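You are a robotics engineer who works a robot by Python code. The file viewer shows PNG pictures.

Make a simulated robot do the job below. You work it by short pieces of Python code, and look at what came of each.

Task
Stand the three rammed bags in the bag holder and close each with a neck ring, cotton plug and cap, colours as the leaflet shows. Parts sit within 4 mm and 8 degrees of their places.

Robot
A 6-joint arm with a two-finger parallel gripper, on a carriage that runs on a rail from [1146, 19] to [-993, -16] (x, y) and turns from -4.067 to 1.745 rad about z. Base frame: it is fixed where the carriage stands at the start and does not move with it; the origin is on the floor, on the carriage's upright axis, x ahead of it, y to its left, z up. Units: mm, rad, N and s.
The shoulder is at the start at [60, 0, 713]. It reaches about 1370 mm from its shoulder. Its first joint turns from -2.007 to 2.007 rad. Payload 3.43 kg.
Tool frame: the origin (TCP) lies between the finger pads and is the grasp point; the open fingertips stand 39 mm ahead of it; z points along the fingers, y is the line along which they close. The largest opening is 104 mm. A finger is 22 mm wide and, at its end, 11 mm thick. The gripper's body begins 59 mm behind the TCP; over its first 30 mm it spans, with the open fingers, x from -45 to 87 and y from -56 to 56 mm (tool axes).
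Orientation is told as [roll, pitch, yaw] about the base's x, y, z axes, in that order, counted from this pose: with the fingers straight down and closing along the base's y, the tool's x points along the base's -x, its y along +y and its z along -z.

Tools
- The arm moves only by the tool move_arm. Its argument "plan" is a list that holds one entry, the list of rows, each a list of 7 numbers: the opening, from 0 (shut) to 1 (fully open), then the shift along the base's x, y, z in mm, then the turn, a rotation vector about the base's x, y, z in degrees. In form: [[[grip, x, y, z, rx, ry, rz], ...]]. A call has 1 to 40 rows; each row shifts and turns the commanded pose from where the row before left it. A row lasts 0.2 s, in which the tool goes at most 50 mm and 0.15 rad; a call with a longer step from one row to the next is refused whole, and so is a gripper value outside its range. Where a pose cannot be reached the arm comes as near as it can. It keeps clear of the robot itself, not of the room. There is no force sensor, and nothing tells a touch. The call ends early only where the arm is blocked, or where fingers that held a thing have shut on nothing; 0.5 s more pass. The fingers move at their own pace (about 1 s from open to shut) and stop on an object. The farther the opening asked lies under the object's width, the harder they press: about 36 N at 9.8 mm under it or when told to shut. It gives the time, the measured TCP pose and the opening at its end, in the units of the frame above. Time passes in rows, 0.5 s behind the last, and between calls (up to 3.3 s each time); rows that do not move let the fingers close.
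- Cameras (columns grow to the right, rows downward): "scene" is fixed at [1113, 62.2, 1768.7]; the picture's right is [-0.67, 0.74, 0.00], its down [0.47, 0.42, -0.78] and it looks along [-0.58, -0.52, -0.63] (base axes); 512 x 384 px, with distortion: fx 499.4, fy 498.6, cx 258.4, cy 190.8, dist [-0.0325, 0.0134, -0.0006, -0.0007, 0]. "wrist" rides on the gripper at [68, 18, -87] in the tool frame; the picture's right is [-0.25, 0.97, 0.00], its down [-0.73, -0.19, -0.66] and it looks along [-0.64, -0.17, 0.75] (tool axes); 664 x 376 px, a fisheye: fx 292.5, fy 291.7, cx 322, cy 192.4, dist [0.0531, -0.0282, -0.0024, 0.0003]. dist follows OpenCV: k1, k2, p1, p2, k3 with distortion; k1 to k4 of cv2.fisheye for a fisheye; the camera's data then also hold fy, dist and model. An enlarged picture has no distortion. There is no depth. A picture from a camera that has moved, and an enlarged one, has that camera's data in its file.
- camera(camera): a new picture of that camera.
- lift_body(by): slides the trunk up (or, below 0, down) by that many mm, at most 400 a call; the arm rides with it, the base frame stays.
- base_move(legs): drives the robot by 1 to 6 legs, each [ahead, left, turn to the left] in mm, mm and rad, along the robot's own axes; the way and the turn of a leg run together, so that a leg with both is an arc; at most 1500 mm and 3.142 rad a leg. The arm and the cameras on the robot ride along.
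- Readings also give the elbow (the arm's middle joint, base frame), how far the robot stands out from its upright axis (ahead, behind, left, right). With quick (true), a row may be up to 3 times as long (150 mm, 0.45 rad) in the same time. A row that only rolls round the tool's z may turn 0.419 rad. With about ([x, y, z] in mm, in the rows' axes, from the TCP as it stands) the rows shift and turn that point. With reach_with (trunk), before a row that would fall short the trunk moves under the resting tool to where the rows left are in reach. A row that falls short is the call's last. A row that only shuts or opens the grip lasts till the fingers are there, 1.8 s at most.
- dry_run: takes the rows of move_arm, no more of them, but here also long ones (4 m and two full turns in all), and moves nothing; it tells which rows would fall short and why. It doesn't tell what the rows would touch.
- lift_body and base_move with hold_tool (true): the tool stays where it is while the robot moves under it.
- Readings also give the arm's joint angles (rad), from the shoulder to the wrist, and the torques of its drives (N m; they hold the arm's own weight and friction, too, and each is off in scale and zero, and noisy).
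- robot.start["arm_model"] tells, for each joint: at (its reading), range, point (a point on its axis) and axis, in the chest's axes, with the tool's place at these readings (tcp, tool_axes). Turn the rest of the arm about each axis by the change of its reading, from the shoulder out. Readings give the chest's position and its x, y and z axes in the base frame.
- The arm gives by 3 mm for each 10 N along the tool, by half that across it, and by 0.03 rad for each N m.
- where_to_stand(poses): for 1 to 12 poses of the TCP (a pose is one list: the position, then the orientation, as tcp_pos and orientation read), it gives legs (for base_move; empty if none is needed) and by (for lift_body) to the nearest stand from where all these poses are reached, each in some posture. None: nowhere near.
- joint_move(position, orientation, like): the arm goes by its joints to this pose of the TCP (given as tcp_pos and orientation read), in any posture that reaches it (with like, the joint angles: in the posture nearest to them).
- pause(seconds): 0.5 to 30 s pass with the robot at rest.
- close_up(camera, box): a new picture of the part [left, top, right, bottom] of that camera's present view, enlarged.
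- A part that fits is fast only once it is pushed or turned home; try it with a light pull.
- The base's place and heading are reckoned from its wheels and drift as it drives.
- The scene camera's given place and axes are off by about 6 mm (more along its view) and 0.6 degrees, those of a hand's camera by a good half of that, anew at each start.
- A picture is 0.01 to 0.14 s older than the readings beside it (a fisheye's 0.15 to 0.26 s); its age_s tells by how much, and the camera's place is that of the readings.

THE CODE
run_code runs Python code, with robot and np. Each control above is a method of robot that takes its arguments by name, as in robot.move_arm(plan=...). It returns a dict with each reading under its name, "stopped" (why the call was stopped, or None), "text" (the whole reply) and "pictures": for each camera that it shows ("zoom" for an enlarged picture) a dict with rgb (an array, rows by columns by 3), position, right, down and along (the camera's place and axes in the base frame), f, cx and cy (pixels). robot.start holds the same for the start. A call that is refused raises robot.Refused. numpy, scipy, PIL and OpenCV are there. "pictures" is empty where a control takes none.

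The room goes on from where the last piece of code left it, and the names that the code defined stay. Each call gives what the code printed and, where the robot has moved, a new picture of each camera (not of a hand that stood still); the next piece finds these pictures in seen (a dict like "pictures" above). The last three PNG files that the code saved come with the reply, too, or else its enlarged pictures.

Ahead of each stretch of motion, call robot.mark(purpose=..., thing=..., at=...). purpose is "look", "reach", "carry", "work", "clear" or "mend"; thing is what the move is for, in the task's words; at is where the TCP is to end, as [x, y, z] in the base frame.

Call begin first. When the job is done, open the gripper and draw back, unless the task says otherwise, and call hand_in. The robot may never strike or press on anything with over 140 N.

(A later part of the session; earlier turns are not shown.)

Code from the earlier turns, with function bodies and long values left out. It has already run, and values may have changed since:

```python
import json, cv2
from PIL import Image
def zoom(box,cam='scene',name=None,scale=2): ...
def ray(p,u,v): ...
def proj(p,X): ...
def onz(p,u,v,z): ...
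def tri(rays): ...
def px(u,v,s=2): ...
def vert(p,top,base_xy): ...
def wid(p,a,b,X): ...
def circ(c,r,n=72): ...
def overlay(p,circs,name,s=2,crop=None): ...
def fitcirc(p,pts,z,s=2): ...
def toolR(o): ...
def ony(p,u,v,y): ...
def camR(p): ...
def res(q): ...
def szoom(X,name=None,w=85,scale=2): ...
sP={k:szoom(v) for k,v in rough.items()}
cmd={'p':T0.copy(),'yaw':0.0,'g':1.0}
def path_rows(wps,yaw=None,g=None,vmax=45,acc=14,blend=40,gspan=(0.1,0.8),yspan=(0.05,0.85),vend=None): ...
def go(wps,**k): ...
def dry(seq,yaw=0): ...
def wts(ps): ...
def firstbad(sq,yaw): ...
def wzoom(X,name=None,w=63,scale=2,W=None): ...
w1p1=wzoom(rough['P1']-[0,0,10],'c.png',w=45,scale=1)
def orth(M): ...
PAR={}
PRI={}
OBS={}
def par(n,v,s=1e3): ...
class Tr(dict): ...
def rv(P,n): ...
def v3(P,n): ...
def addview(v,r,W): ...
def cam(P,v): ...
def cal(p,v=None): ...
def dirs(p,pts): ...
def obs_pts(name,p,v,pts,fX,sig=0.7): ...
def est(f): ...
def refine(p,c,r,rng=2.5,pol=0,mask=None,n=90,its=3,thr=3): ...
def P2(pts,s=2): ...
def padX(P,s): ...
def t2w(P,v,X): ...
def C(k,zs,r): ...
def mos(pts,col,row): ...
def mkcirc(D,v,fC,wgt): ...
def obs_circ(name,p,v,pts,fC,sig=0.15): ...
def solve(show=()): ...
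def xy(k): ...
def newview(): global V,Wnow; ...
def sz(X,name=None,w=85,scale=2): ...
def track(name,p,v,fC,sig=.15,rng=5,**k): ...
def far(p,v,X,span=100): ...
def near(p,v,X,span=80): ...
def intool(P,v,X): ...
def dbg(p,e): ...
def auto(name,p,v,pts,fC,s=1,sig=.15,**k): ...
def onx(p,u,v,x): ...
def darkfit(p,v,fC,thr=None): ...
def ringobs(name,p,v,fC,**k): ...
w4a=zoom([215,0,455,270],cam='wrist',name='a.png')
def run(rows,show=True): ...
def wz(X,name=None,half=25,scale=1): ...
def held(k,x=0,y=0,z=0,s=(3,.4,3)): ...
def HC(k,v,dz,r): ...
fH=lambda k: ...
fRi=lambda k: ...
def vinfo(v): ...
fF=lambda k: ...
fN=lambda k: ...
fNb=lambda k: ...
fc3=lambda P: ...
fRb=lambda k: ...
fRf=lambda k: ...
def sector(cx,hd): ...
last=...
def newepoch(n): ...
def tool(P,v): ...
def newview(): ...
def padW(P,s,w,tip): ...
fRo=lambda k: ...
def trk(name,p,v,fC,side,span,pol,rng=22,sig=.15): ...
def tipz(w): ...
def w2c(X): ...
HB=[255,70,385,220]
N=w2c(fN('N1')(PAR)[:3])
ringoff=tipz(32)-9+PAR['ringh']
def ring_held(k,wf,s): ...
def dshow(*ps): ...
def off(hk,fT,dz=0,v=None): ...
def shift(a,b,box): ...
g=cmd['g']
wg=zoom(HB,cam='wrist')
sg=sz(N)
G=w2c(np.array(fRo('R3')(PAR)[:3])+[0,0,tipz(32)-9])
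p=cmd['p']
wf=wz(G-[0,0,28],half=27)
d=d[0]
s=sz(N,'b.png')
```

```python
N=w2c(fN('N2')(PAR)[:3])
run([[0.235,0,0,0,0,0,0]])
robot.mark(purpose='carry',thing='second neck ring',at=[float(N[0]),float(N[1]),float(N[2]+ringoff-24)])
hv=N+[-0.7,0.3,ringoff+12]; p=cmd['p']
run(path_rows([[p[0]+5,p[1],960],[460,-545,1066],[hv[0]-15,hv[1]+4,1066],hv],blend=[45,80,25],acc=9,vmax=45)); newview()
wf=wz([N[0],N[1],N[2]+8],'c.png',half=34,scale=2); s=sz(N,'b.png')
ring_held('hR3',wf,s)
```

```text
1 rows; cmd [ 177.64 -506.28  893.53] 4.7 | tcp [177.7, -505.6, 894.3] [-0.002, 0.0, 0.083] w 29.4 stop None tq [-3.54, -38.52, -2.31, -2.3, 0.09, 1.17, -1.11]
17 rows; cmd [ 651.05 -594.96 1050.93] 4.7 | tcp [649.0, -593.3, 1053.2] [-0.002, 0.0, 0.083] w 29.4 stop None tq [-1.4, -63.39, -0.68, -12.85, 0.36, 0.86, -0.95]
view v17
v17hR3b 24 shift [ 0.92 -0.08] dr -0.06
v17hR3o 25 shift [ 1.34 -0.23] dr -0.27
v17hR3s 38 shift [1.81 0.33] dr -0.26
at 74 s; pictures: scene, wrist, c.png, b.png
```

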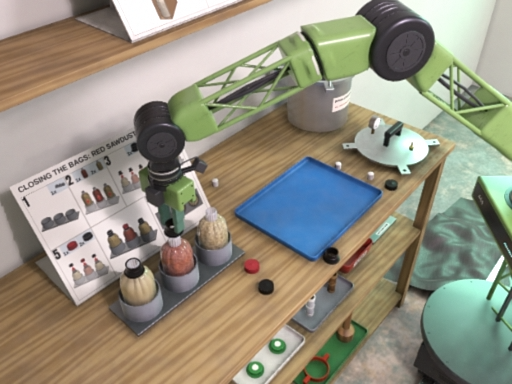

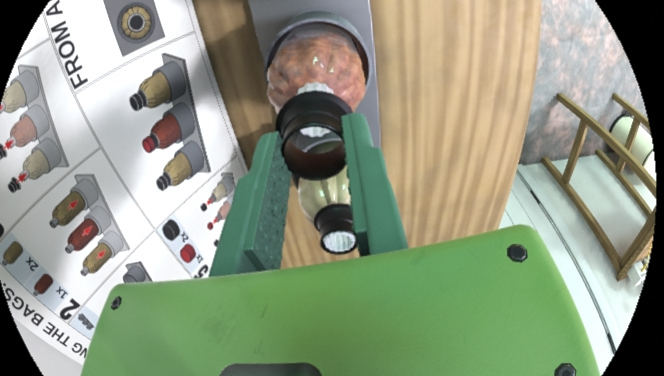

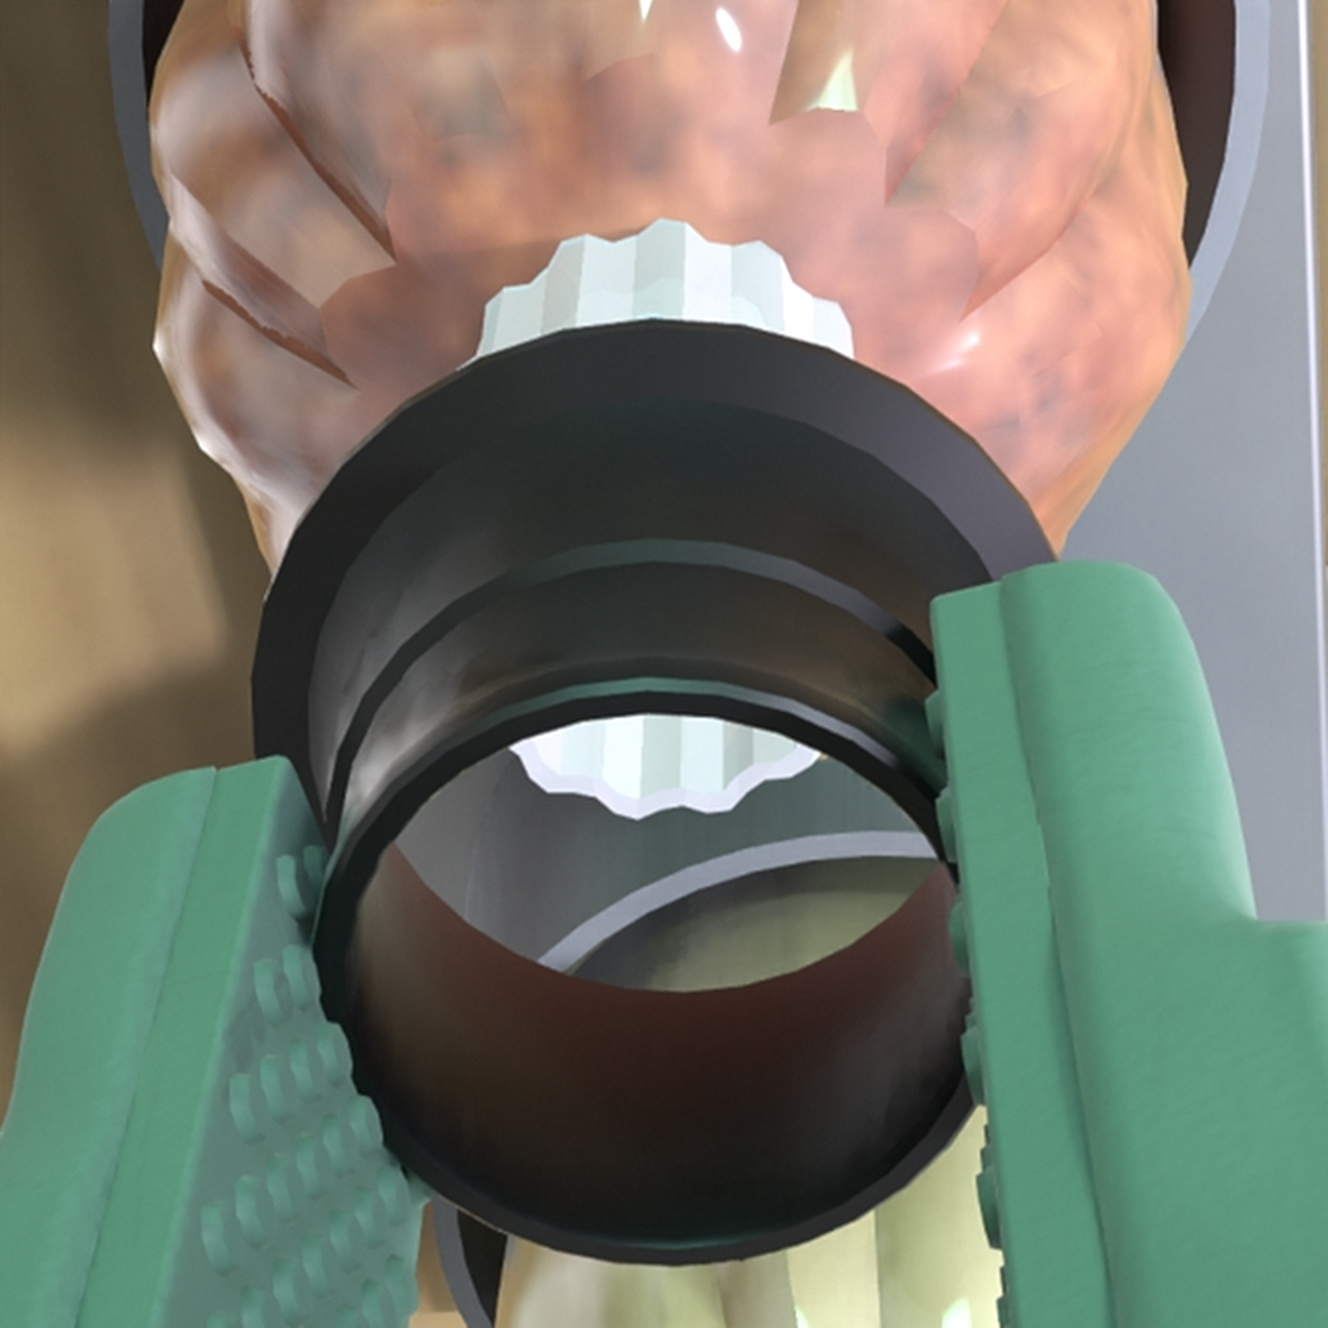

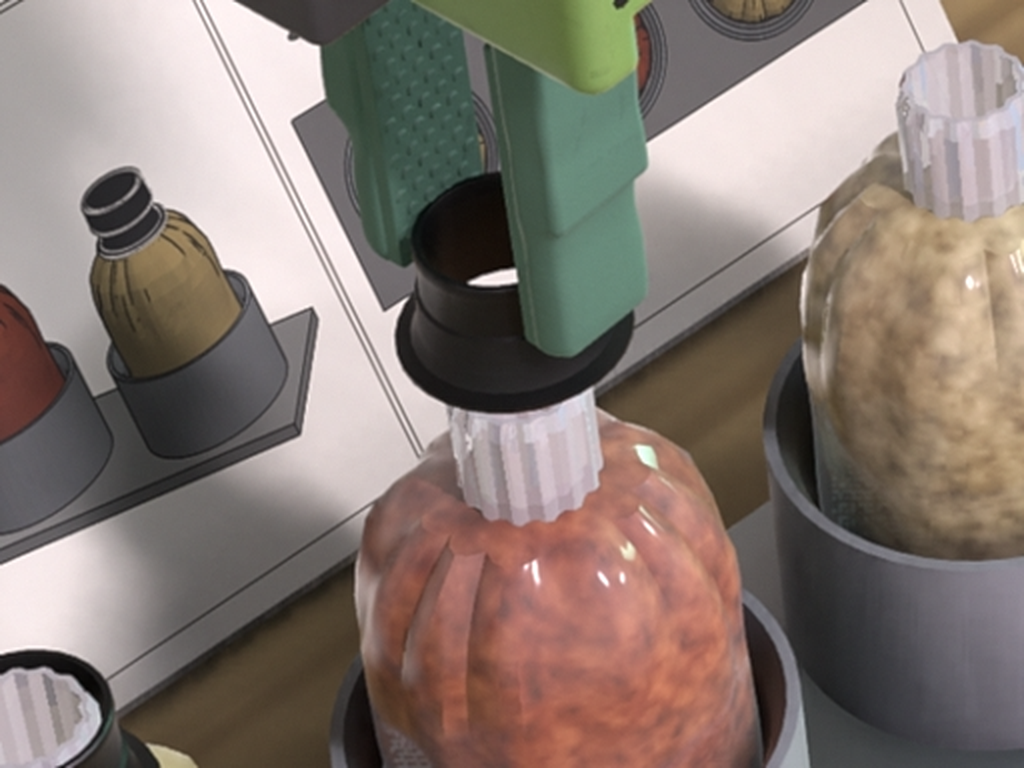

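```python
OBS.pop('sN2',None)
obs_circ(V+'nb',wf,V,P2([(500,288),(574,235),(671,218),(762,240),(836,303)]),fNb('N2'),.3)
obs_circ(V+'nt',wf,V,P2([(546,793),(637,820),(730,812),(797,775)]),fN('N2'),.3)
obs_circ(V+'snb',s,None,P2([(466,504),(489,521),(518,527),(550,522),(578,510),(596,489),(603,466)]),fNb('N2'),.3)
solve(show=['hR3.','N2.']); d=off('hR3',fNb('N2'),'ringh')
assert np.abs(d[:2]).max()<3
def seat(d,thing,press=9,pull=4.5,k=0.7):
    g=cmd['g']; p=cmd['p']+[k*d[0],k*d[1],d[2]]
    robot.mark(purpose='work',thing=thing,at=[float(x) for x in p])
    rows=path_rows([[p[0],p[1],cmd['p'][2]-7],p-[0,0,press]],blend=4,acc=4,vmax=8)
    run(rows); w0=zoom(HB,cam='wrist'); s0=sz(N)
    return p,w0,s0
def pull(p,up=4.5):
    dz=p[2]+up-cmd['p'][2]; g=cmd['g']
    run([[g,0,0,float(dz*f),0,0,0] for f in (.35,.4,.25)]); return zoom(HB,cam='wrist'),sz(N)
def two(a,b,n): Image.fromarray(np.hstack([a['rgb'],b['rgb']])).save(n)
pc,w0,s0=seat(d,'second neck ring')
assert last['stopped'] is None and last['tcp_pos'][2]<1018
w1_,s1_=pull(pc)
print('neck in wrist',shift(w0,w1_,(240,285,390,355)),'bag in scene',shift(s0,s1_,(250,290,350,370)),'hand in scene',shift(s0,s1_,(250,20,330,110)))
two(w0,w1_,'a.png');two(s0,s1_,'b.png')
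```

```text
large rms: {'s1f': 1.6, 'sH3b': 1.5, 'sH1b': 1.4, 'sR1': 1.6, 'sR2': 1.8, 'sR3': 2.1}
hR30=-0.80(0.17)  hR31=-0.18(0.11)  hR32=17.92(0.36)
N2x=651.41(0.40)  N2y=-595.62(0.44)
target - held (array([  0.78,  -0.98, -37.25]), array([0.11, 0.16, 0.22]))
v17 [ 649.73 -594.45 1052.42] {'Ta': array([ 649. , -593.3, 1053.2]), 'Tb': array([ 650.39, -594.57, 1051.64]), 'cmd': array([ 651.05, -594.96, 1050.93])}
8 rows; cmd [ 651.6  -595.65 1004.69] 4.7 | tcp [651.4, -595.1, 1015.1] [-0.003, -0.002, 0.082] w 29.4 stop None tq [-4.12, -46.24, -1.68, -4.96, 0.45, 0.23, -1.09]
3 rows; cmd [ 651.6  -595.65 1018.19] 4.7 | tcp [651.1, -593.5, 1017.7] [-0.001, 0.0, 0.081] w 29.4 stop None tq [-2.54, -67.22, -1.55, -11.75, 0.17, 1.3, -0.89]
neck in wrist [ 0.07 -0.13  1.  ] bag in scene [-1.25 -2.94  0.99] hand in scene [-3.26 -4.3   0.99]
at 77 s; pictures: scene, wrist, a.png, b.png
```

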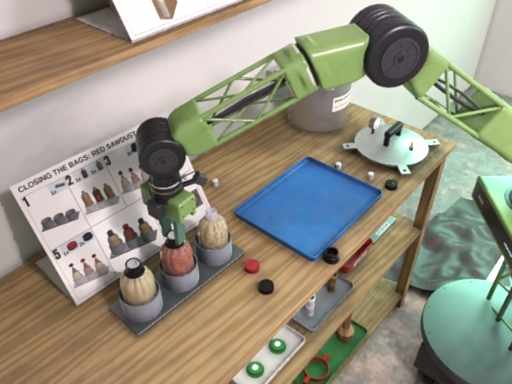

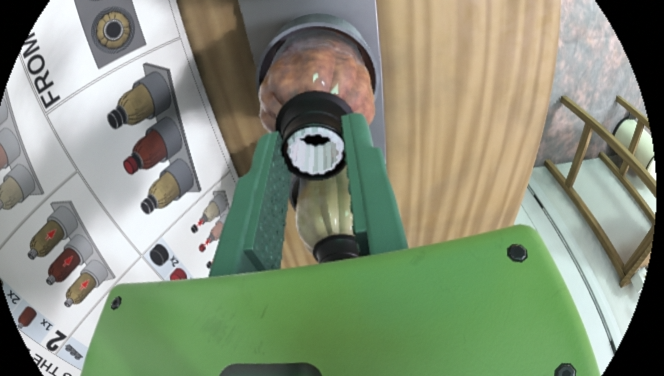

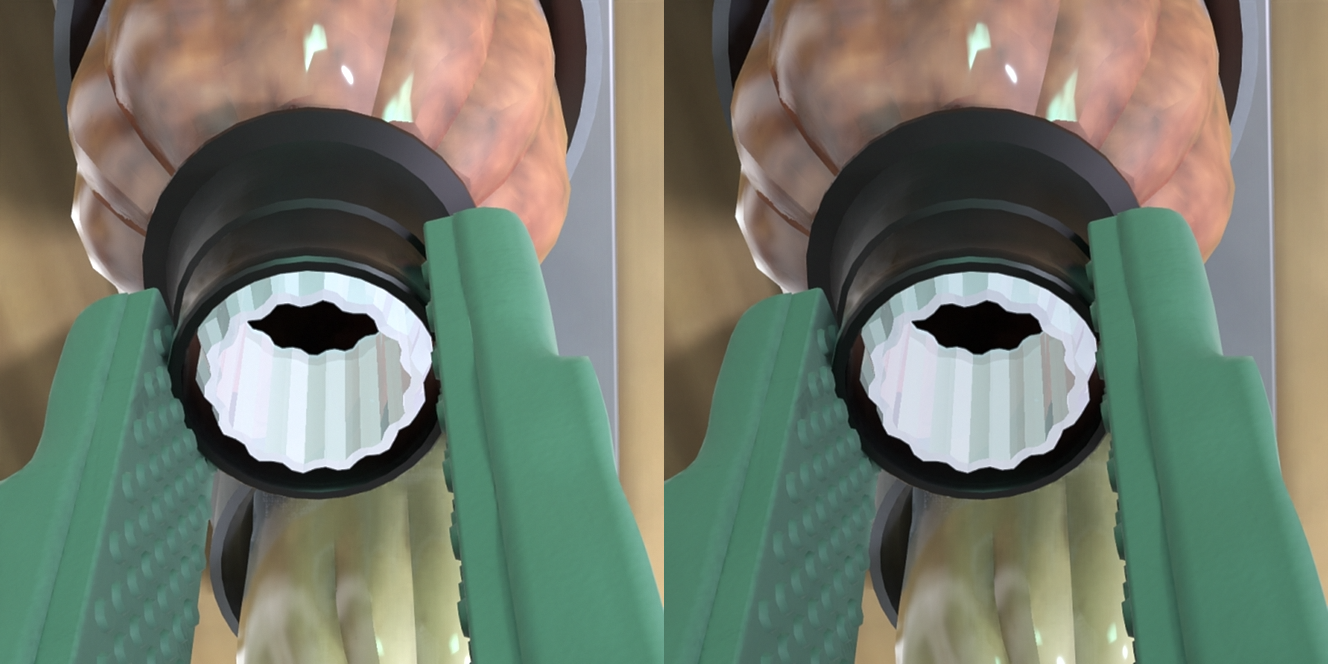

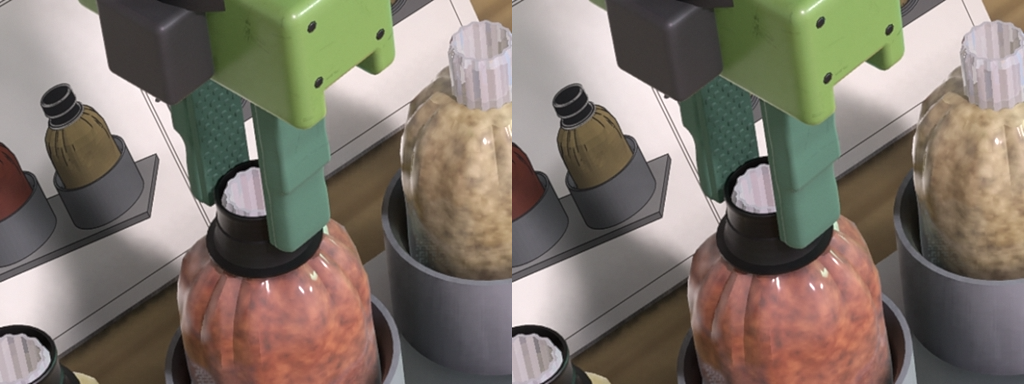

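```python
def letgo(pc,thing,gopen):
    robot.mark(purpose='clear',thing=thing,at=[float(pc[0]),float(pc[1]),1055])
    g=cmd['g']; run([[g,0,0,float(pc[2]-cmd['p'][2]),0,0,0],[g,0,0,0,0,0,0],[gopen,0,0,0,0,0,0]])
letgo(pc,'second neck ring',0.46)
G=w2c(np.array(fRo('R2')(PAR)[:3])+[0,0,tipz(32)-9])
robot.mark(purpose='reach',thing='third neck ring',at=[float(x) for x in G])
p=cmd['p']
go([[p[0]-3,p[1],1058],[G[0]+8,G[1]-5,1010],G],blend=[30,70],acc=10,yaw=-85,yspan=(.12,.85)); newview()
wf=wz(G-[0,0,28],half=27)
trk(V+'R2b',wf,V,fRb('R2'),'near',60,1,rng=30); trk(V+'R2o',wf,V,fRo('R2'),'far',70,1,rng=30)
solve(show=['w[pr].']); d=est(lambda P:np.array(fRo('R2')(P)[:3])+[0,0,tipz(32)-9]-tool(P,V)[0]); print(d); vinfo(V); dshow(wf); d=d[0]
s=sz(G,'b.png')
```

```text
3 rows; cmd [ 651.6  -595.65 1013.69] 4.7 | tcp [651.9, -594.5, 1015.0] [-0.001, 0.0, 0.081] w 47.9 stop None tq [-3.57, -62.32, -1.19, -11.33, 0.39, 1.03, -1.07]
19 rows; cmd [ 357.77 -366.6   890.  ] -85.0 | tcp [357.8, -364.4, 891.8] [-0.001, 0.006, -1.479] w 47.9 stop None tq [-2.38, -42.26, -0.49, -5.68, 0.4, 1.21, -1.12]
view v18
v18R2b 29 shift [ 0.19 -1.16] dr -0.33
v18R2o 33 shift [-0.33 -0.33] dr -0.21
large rms: {'s1f': 1.6, 'sH3b': 1.5, 'sH1b': 1.4, 'sR1': 1.6, 'sR2': 1.8, 'sR3': 2.1}
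wp0=3.06(0.19)  wr0=-0.10(0.05)  wp1=3.31(0.17)  wr1=-0.28(0.07)  wp2=-7.16(0.34)  wr2=-0.13(0.07)
(array([-1.06, -3.29, -3.71]), array([0.13, 0.19, 0.38]))
v18 [ 358.41 -363.79  894.01] {'Ta': array([ 357.8, -364.4,  891.8]), 'Tb': array([ 358.76, -366.66,  890.36]), 'cmd': array([ 357.77, -366.6 ,  890.  ])}
at 82 s; pictures: scene, wrist, a.png, b.png
```

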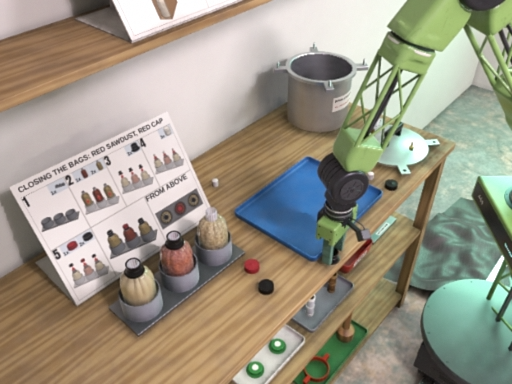

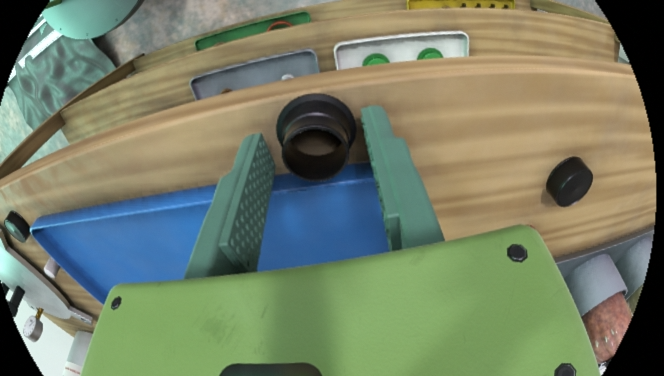

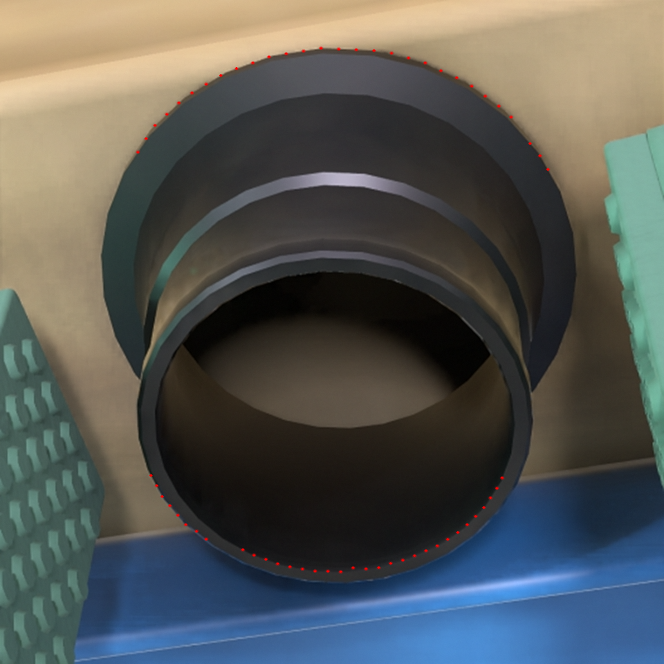

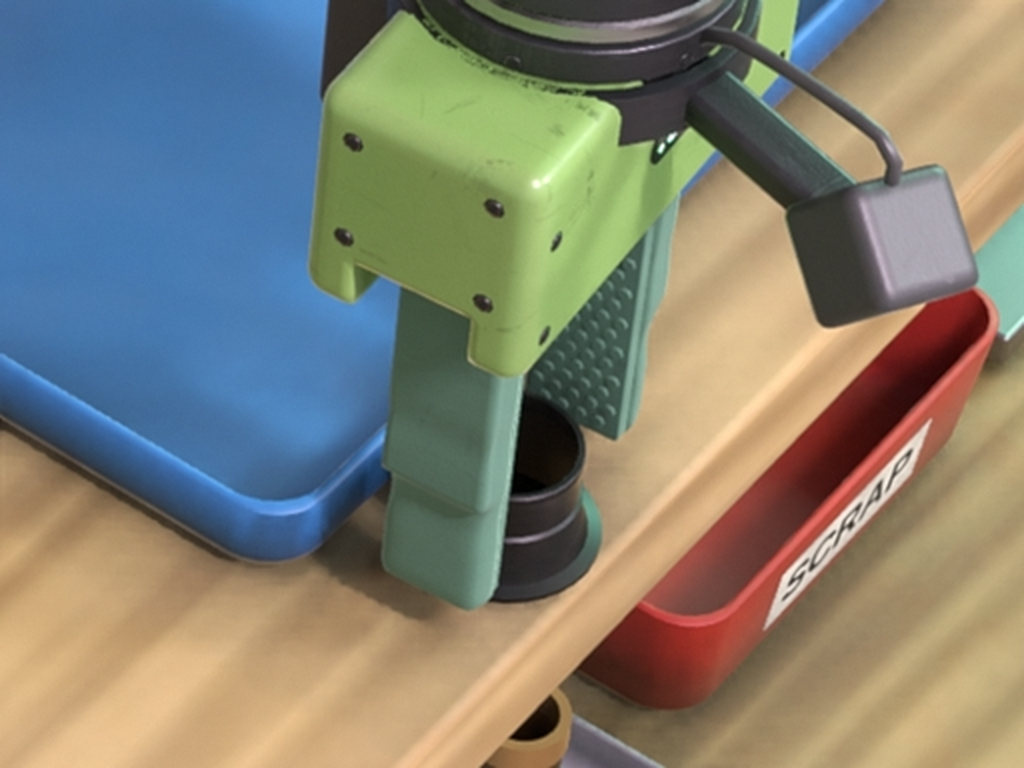

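```python
cl=dict(zip(OBS[V+'R2o'].__code__.co_freevars,[c.cell_contents for c in OBS[V+'R2o'].__closure__]))
OBS[V+'R2o']=mkcirc(cl['D'],V,fRi('R2'),cl['wgt'])
obs_pts('s18p',s,None,P2([(615,440)]),lambda P:t2w(P,'v18',padW(P,-1,47.9,'tip48')[:1]),1.2)
solve(show=['w[pr].']); d=est(lambda P:np.array(fRo('R2')(P)[:3])+[0,0,tipz(32)-9]-tool(P,V)[0]); print(d); vinfo(V); d=d[0]
assert np.abs(d).max()<3
N=w2c(fN('N3')(PAR)[:3])
run([[0.46,*map(float,d*.8),0,0,0],[0.235,0,0,0,0,0,0]])
robot.mark(purpose='carry',thing='third neck ring',at=[float(N[0]),float(N[1]),float(N[2]+ringoff-24)])
hv=N+[-0.3,0,ringoff+11]; p=cmd['p']
run(path_rows([[p[0]+2,p[1]-2,1000],[hv[0]-20,hv[1]+25,1072],hv],blend=[70,25],acc=9,vmax=45,yaw=5,yspan=(.1,.92))); newview()
wf=wz([N[0],N[1],N[2]+8],'c.png',half=34,scale=2); s=sz(N,'b.png')
ring_held('hR2',wf,s); dshow(wf,s)
```

```text
large rms: {'s1f': 1.6, 'sH3b': 1.5, 'sH1b': 1.4, 'sR1': 1.6, 'sR2': 1.9, 'sR3': 2.2, 'v18R2o': 1.4}
wp0=3.03(0.19)  wr0=-0.14(0.05)  wp1=3.23(0.17)  wr1=-0.30(0.07)  wp2=-7.10(0.34)  wr2=-0.13(0.07)
(array([-0.72, -1.99,  0.18]), array([0.12, 0.19, 0.37]))
v18 [ 358.23 -364.99  890.28] {'Ta': array([ 357.8, -364.4,  891.8]), 'Tb': array([ 358.76, -366.66,  890.36]), 'cmd': array([ 357.77, -366.6 ,  890.  ])}
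2 rows; cmd [ 357.2  -368.19  890.14] -85.0 | tcp [357.8, -366.9, 891.2] [0.0, 0.005, -1.488] w 31.3 stop None tq [-5.2, -42.19, -0.23, -3.34, 0.02, 0.86, -0.84]
17 rows; cmd [ 540.77 -592.32 1050.09] 5.0 | tcp [538.8, -592.6, 1050.9] [-0.005, 0.0, 0.088] w 31.3 stop None tq [-0.81, -55.13, -0.48, -10.87, 0.03, 1.09, -1.12]
view v19
v19hR2b 26 shift [0.46 0.04] dr 0.04
v19hR2o 25 shift [ 0.64 -0.08] dr -0.61
v19hR2s 37 shift [1.61 0.56] dr -0.17
at 87 s; pictures: scene, wrist, c.png, b.png, a.png
```

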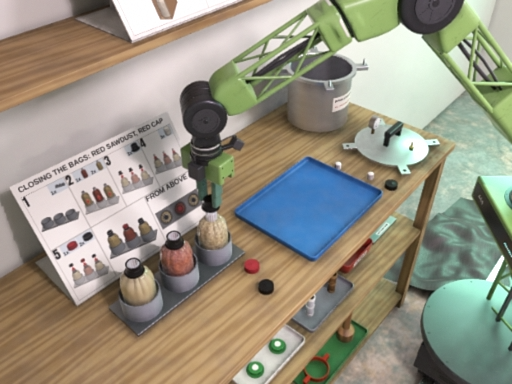

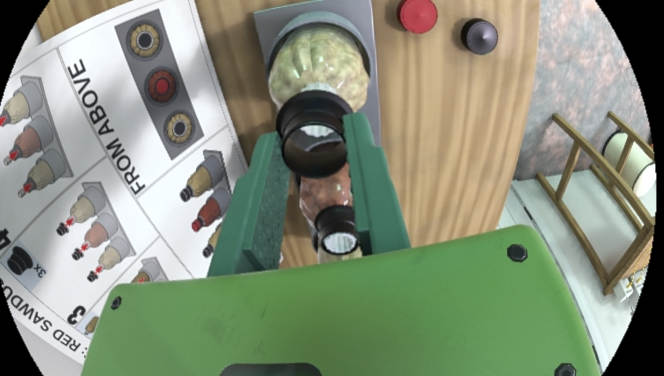

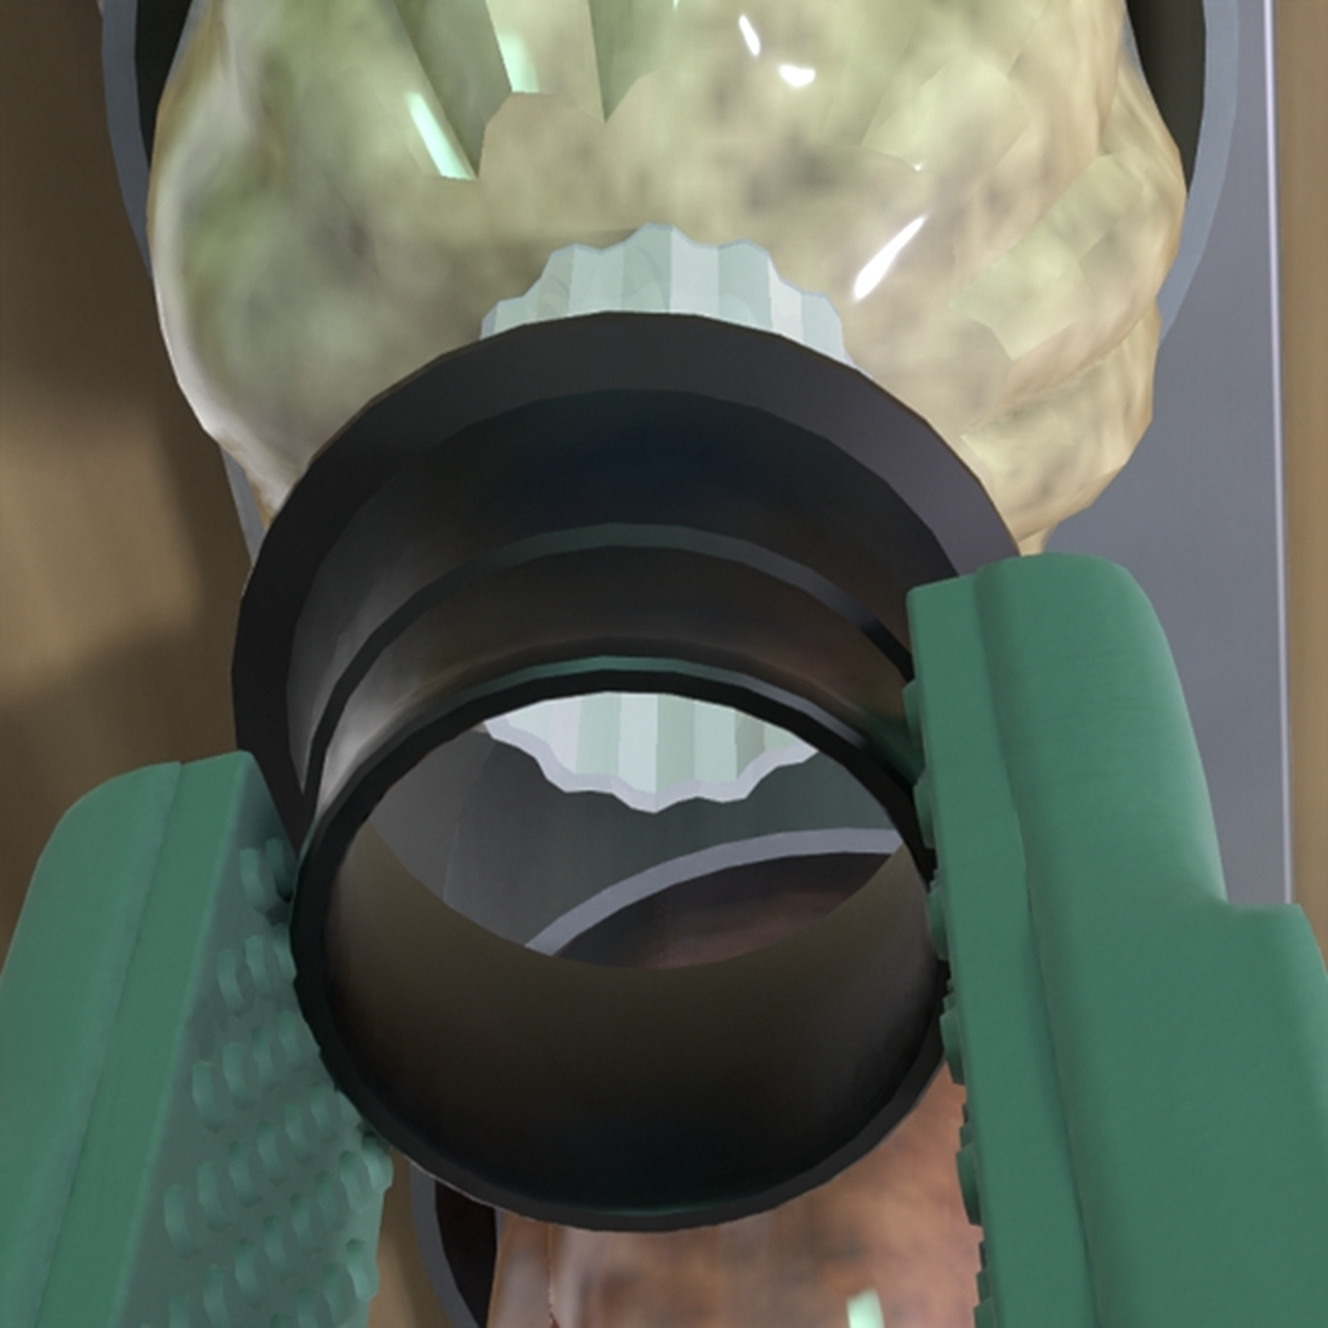

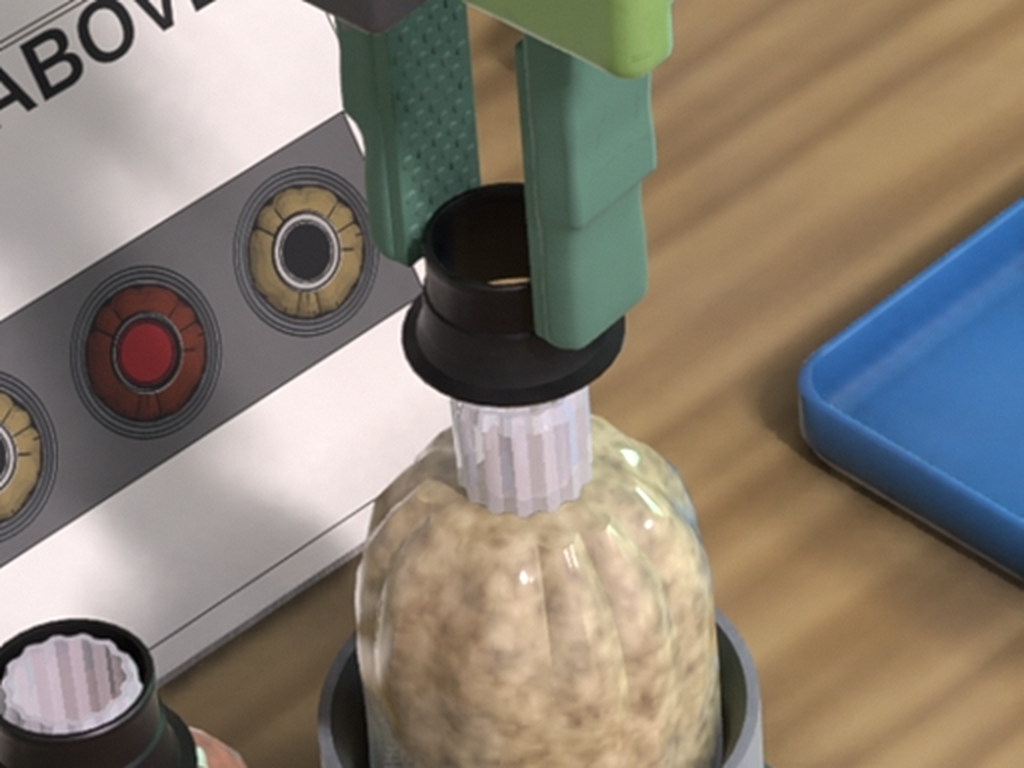

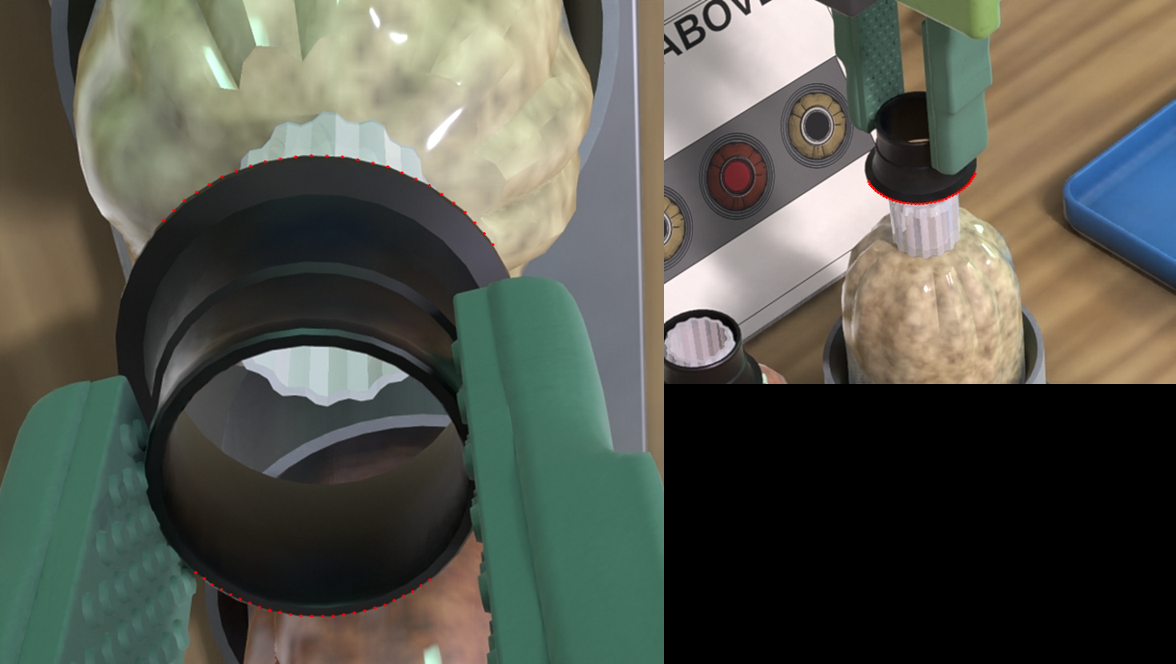

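```python
obs_circ(V+'nb',wf,V,P2([(497,301),(566,246),(657,224),(747,240),(820,294)]),fNb('N3'),.3)
obs_circ(V+'nt',wf,V,P2([(565,793),(654,813),(742,800),(807,757)]),fN('N3'),.3)
obs_circ(V+'snb',s,None,P2([(458,485),(473,503),(496,514),(523,518),(551,513),(575,500),(591,480)]),fNb('N3'),.3)
solve(show=['hR2.','N3.']); d=off('hR2',fNb('N3'),'ringh')
assert np.abs(d[:2]).max()<3
pc,w0,s0=seat(d,'third neck ring',press=8)
assert last['stopped'] is None and last['tcp_pos'][2]<1018.5
w1_,s1_=pull(pc)
print('neck in wrist',shift(w0,w1_,(240,285,390,355)),'bag in scene',shift(s0,s1_,(230,290,330,370)),'hand in scene',shift(s0,s1_,(250,20,330,110)))
two(w0,w1_,'a.png');two(s0,s1_,'b.png')
```

```text
large rms: {'s1f': 1.6, 'sH3b': 1.5, 'sH1b': 1.4, 'sR1': 1.6, 'sR2': 1.9, 'sR3': 2.2, 'v18R2o': 1.4}
hR20=-0.65(0.17)  hR21=-0.10(0.11)  hR22=18.94(0.35)
N3x=540.71(0.38)  N3y=-592.61(0.39)
target - held (array([  0.7 ,   0.87, -34.96]), array([0.11, 0.16, 0.2 ]))
v19 [ 539.31 -593.28 1051.21] {'Ta': array([ 538.8, -592.6, 1050.9]), 'Tb': array([ 540.12, -593.17, 1050.53]), 'cmd': array([ 540.77, -592.32, 1050.09])}
7 rows; cmd [ 541.26 -591.71 1007.13] 5.0 | tcp [541.8, -591.2, 1015.0] [-0.007, -0.001, 0.082] w 30.8 stop None tq [-3.74, -44.8, -0.52, -4.0, 0.39, 1.1, -0.83]
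3 rows; cmd [ 541.26 -591.71 1019.63] 5.0 | tcp [542.4, -591.9, 1019.7] [-0.004, 0.0, 0.084] w 30.8 stop None tq [-3.55, -57.27, 0.76, -12.62, -0.06, 1.15, -0.69]
neck in wrist [0.04 3.78 1.  ] bag in scene [-0.89 -6.34  1.  ] hand in scene [-2.34 -7.51  0.98]
at 89 s; pictures: scene, wrist, a.png, b.png
```

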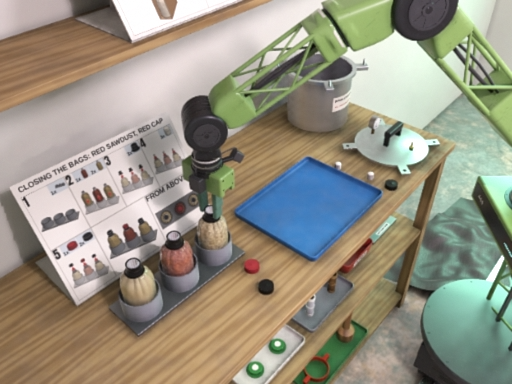

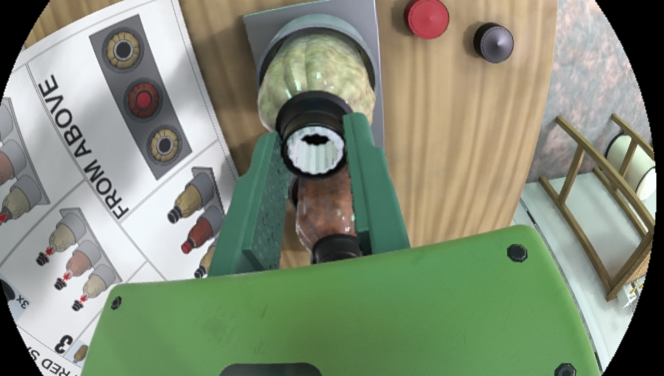

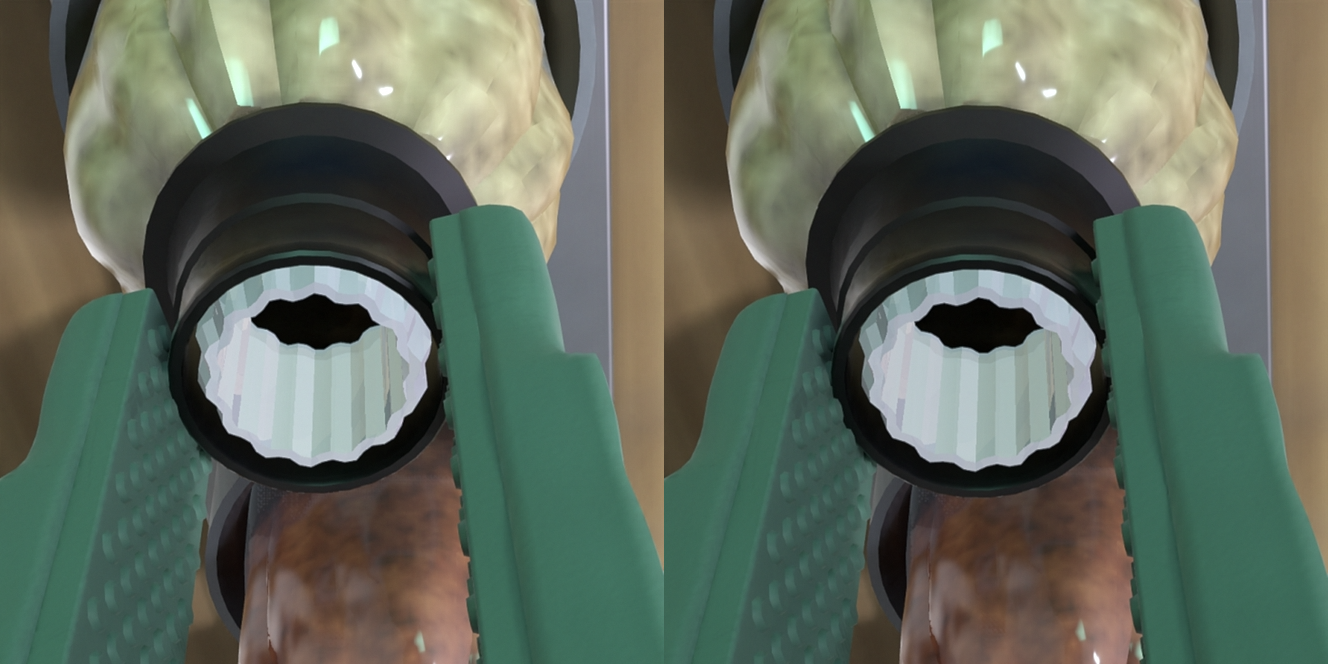

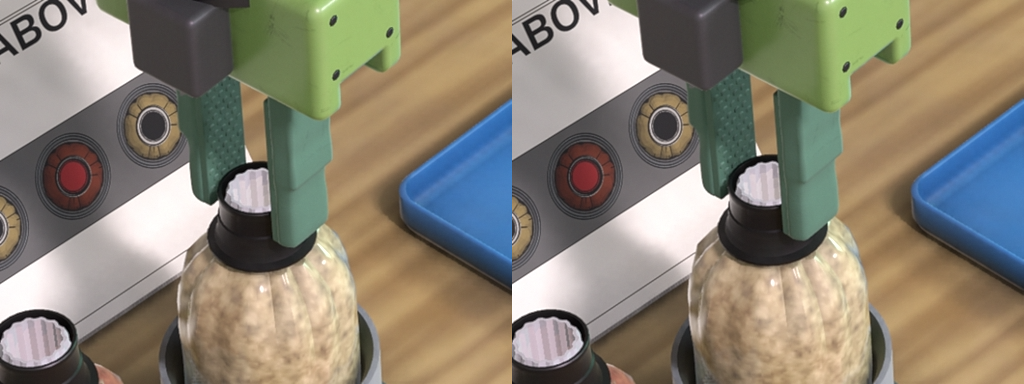

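```python
par('plugh',20,5);par('plugr',9.2,1)
for k in ('P1','P2','P3'): PRI[k+'x']=(PAR[k+'x'],50);PRI[k+'y']=(PAR[k+'y'],50)
fP=lambda k:C(k,['zt','plugh'],'plugr')
obs_circ('w1P1',w1p1,'v1',[(498,460),(508,425),(545,414),(590,425),(625,458),(638,497),(620,528),(585,541),(540,525),(508,497)],fP('P1'),.3)
for k,pts,col in (('P1',[(146,590),(165,555),(210,545),(245,556),(260,582),(238,605),(195,612),(162,606)],0),('P2',[(517,578),(533,552),(570,544),(605,554),(624,580),(605,602),(572,607),(535,598)],1),('P3',[(905,572),(925,549),(960,541),(1000,553),(1018,578),(998,603),(960,609),(922,596)],2)):
    obs_circ('s'+k,sP[k],None,mos(pts,col,1),fP(k),.35)
solve(show=['plug.|P\\d.'])
a=zoom([62,250,112,288]); b_=zoom([145,122,195,175])
Image.fromarray(np.hstack([a['rgb'],b_['rgb']])).resize((2048,768),Image.LANCZOS).save('a.png')
ps=[sz([*xy(k),858],w=24) for k in ('P1','P2','P3')]
for p_,k in zip(ps,('P1','P2','P3')):
    im=p_['rgb'].copy()
    for z,r_ in ((0,7.5),(5,9.3),(PAR['plugh'],PAR['plugr'])):
        for u,v_ in proj(cal(p_),circ([*xy(k),PAR['zt']+z],r_,48)): cv2.circle(im,(int(u*16),int(v_*16)),14,(0,255,0),-1,cv2.LINE_AA,4)
    p_['dbg']=im
Image.fromarray(np.hstack([p_['dbg'] for p_ in ps])).save('b.png')
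```

```text
large rms: {'s1f': 1.8, 'sH3b': 1.5, 'sH1b': 1.4, 'sR1': 1.6, 'sR2': 1.9, 'sR3': 2.2, 'v18R2o': 1.4}
P1x=344.58(0.41)  P1y=-788.50(0.45)  P2x=40.43(0.59)  P2y=-566.47(0.56)  P3x=18.29(0.65)  P3y=-466.09(0.58)  plugh=19.99(0.34)  plugr=8.95(0.06)
at 89 s; pictures: b.png
```

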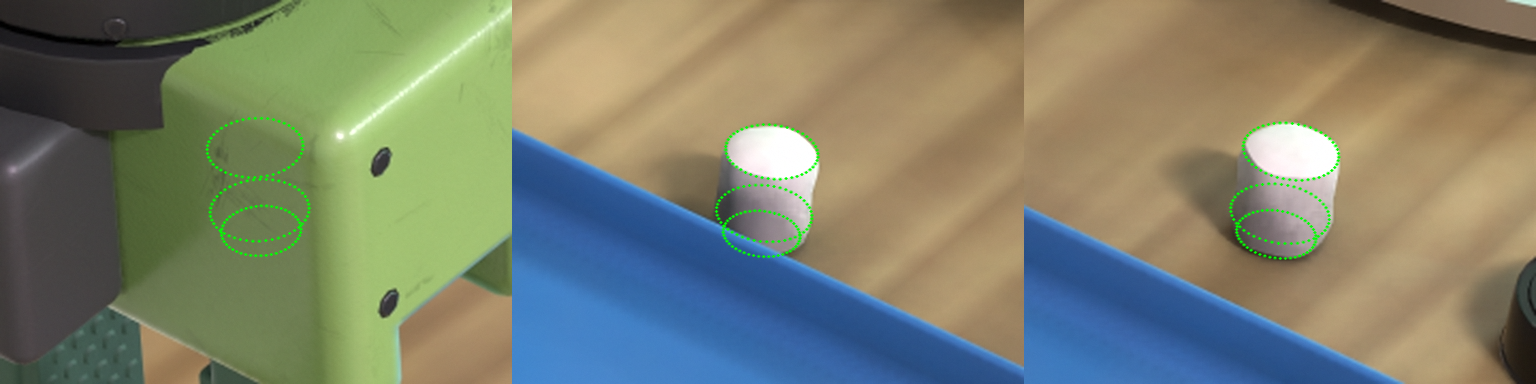

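```python
Image.fromarray(a['rgb']).resize((1024,768),Image.LANCZOS).save('a.png');Image.fromarray(b_['rgb']).resize((1024,768),Image.LANCZOS).save('b.png')
```

```text
at 89 s; pictures: a.png, b.png
```

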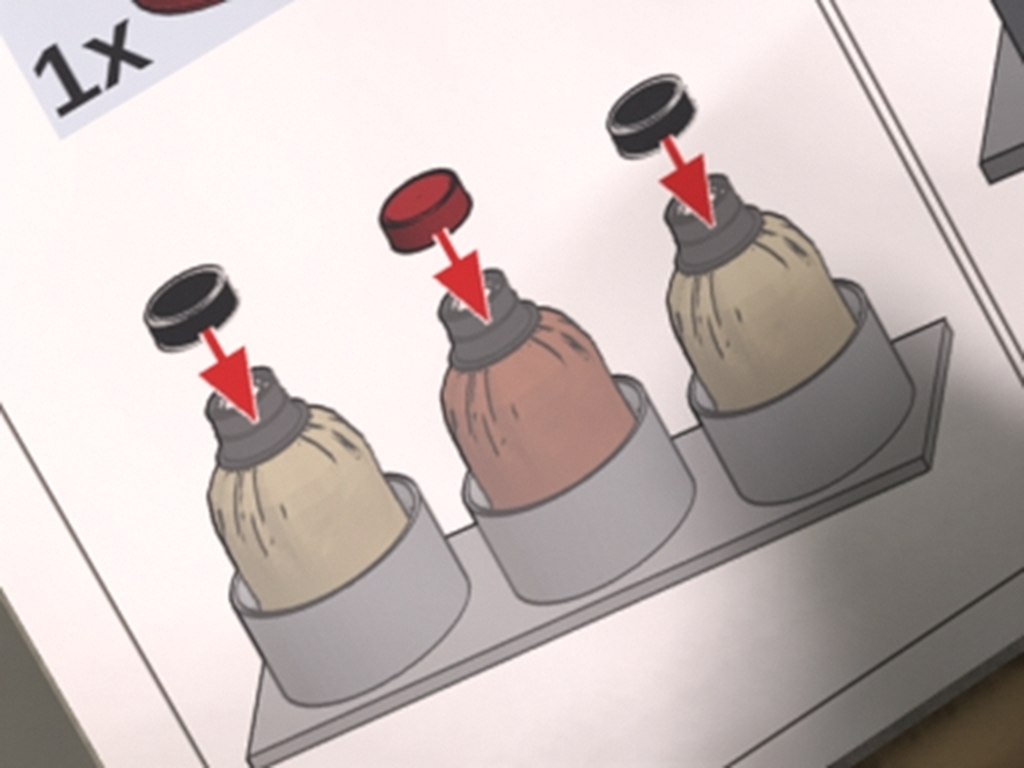

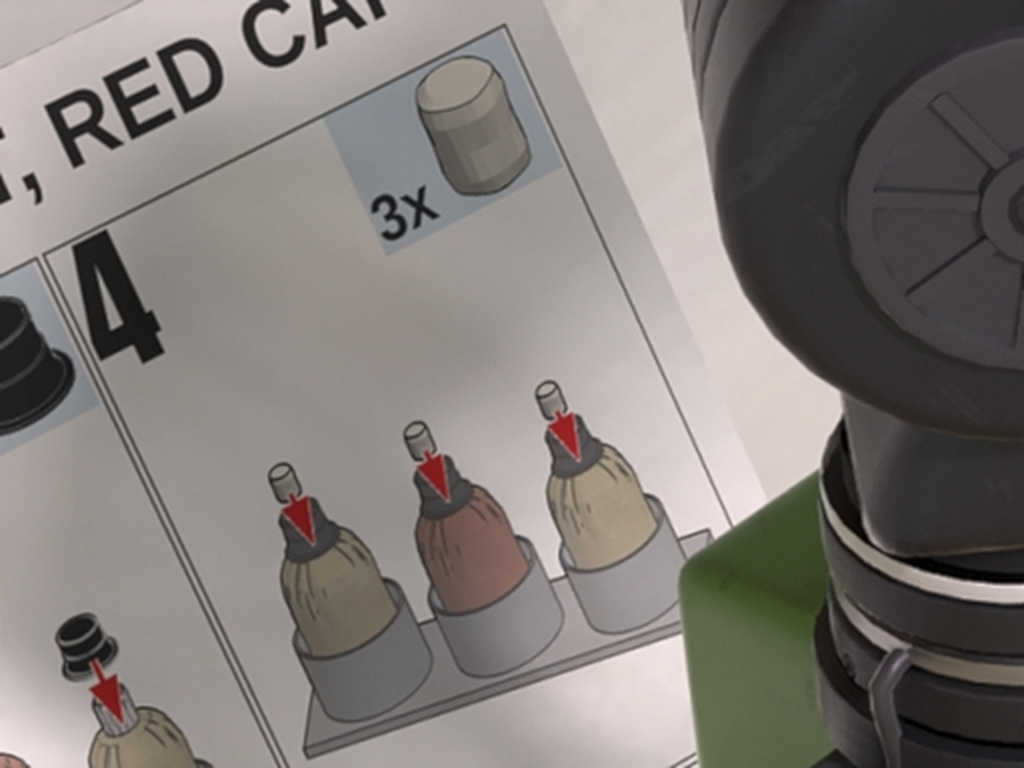

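```python
le=onz(cal(w4a,'v4'),*px(199,557),850); print('leaflet corner',le); assert le[0]>428
letgo(pc,'third neck ring',0.42)
PG=7.5
def plugG(k,P=PAR): return np.array(fP(k)(P)[:3])+[0,0,tipz(18)-PG]
G=w2c(plugG('P1')); robot.mark(purpose='reach',thing='cotton plug',at=[float(x) for x in G])
p=cmd['p']
rows=path_rows([[p[0]-3,p[1],1055],[370,-690,1030],[G[0],G[1]+3,965],G],blend=[28,60,45],acc=10)
t=robot.dry_run(plan=[rows])['text']; assert 'every row' in t,t
run(rows); newview()
wf=wz(G-[0,0,25],'a.png',half=25); s=sz(G,'b.png')
```

```text
leaflet corner [ 438.59 -702.12  850.  ]
3 rows; cmd [ 541.26 -591.71 1015.13] 5.0 | tcp [542.9, -591.7, 1017.1] [-0.004, 0.0, 0.084] w 43.9 stop None tq [-3.88, -55.74, -0.96, -10.08, 0.07, 1.18, -0.91]
14 rows; cmd [ 345.11 -788.4   884.86] 5.0 | tcp [344.1, -787.0, 886.5] [-0.004, 0.0, 0.084] w 43.9 stop None tq [-1.94, -59.15, -1.92, -7.67, 0.08, 0.97, -1.38]
view v20
at 93 s; pictures: scene, wrist, a.png, b.png
```

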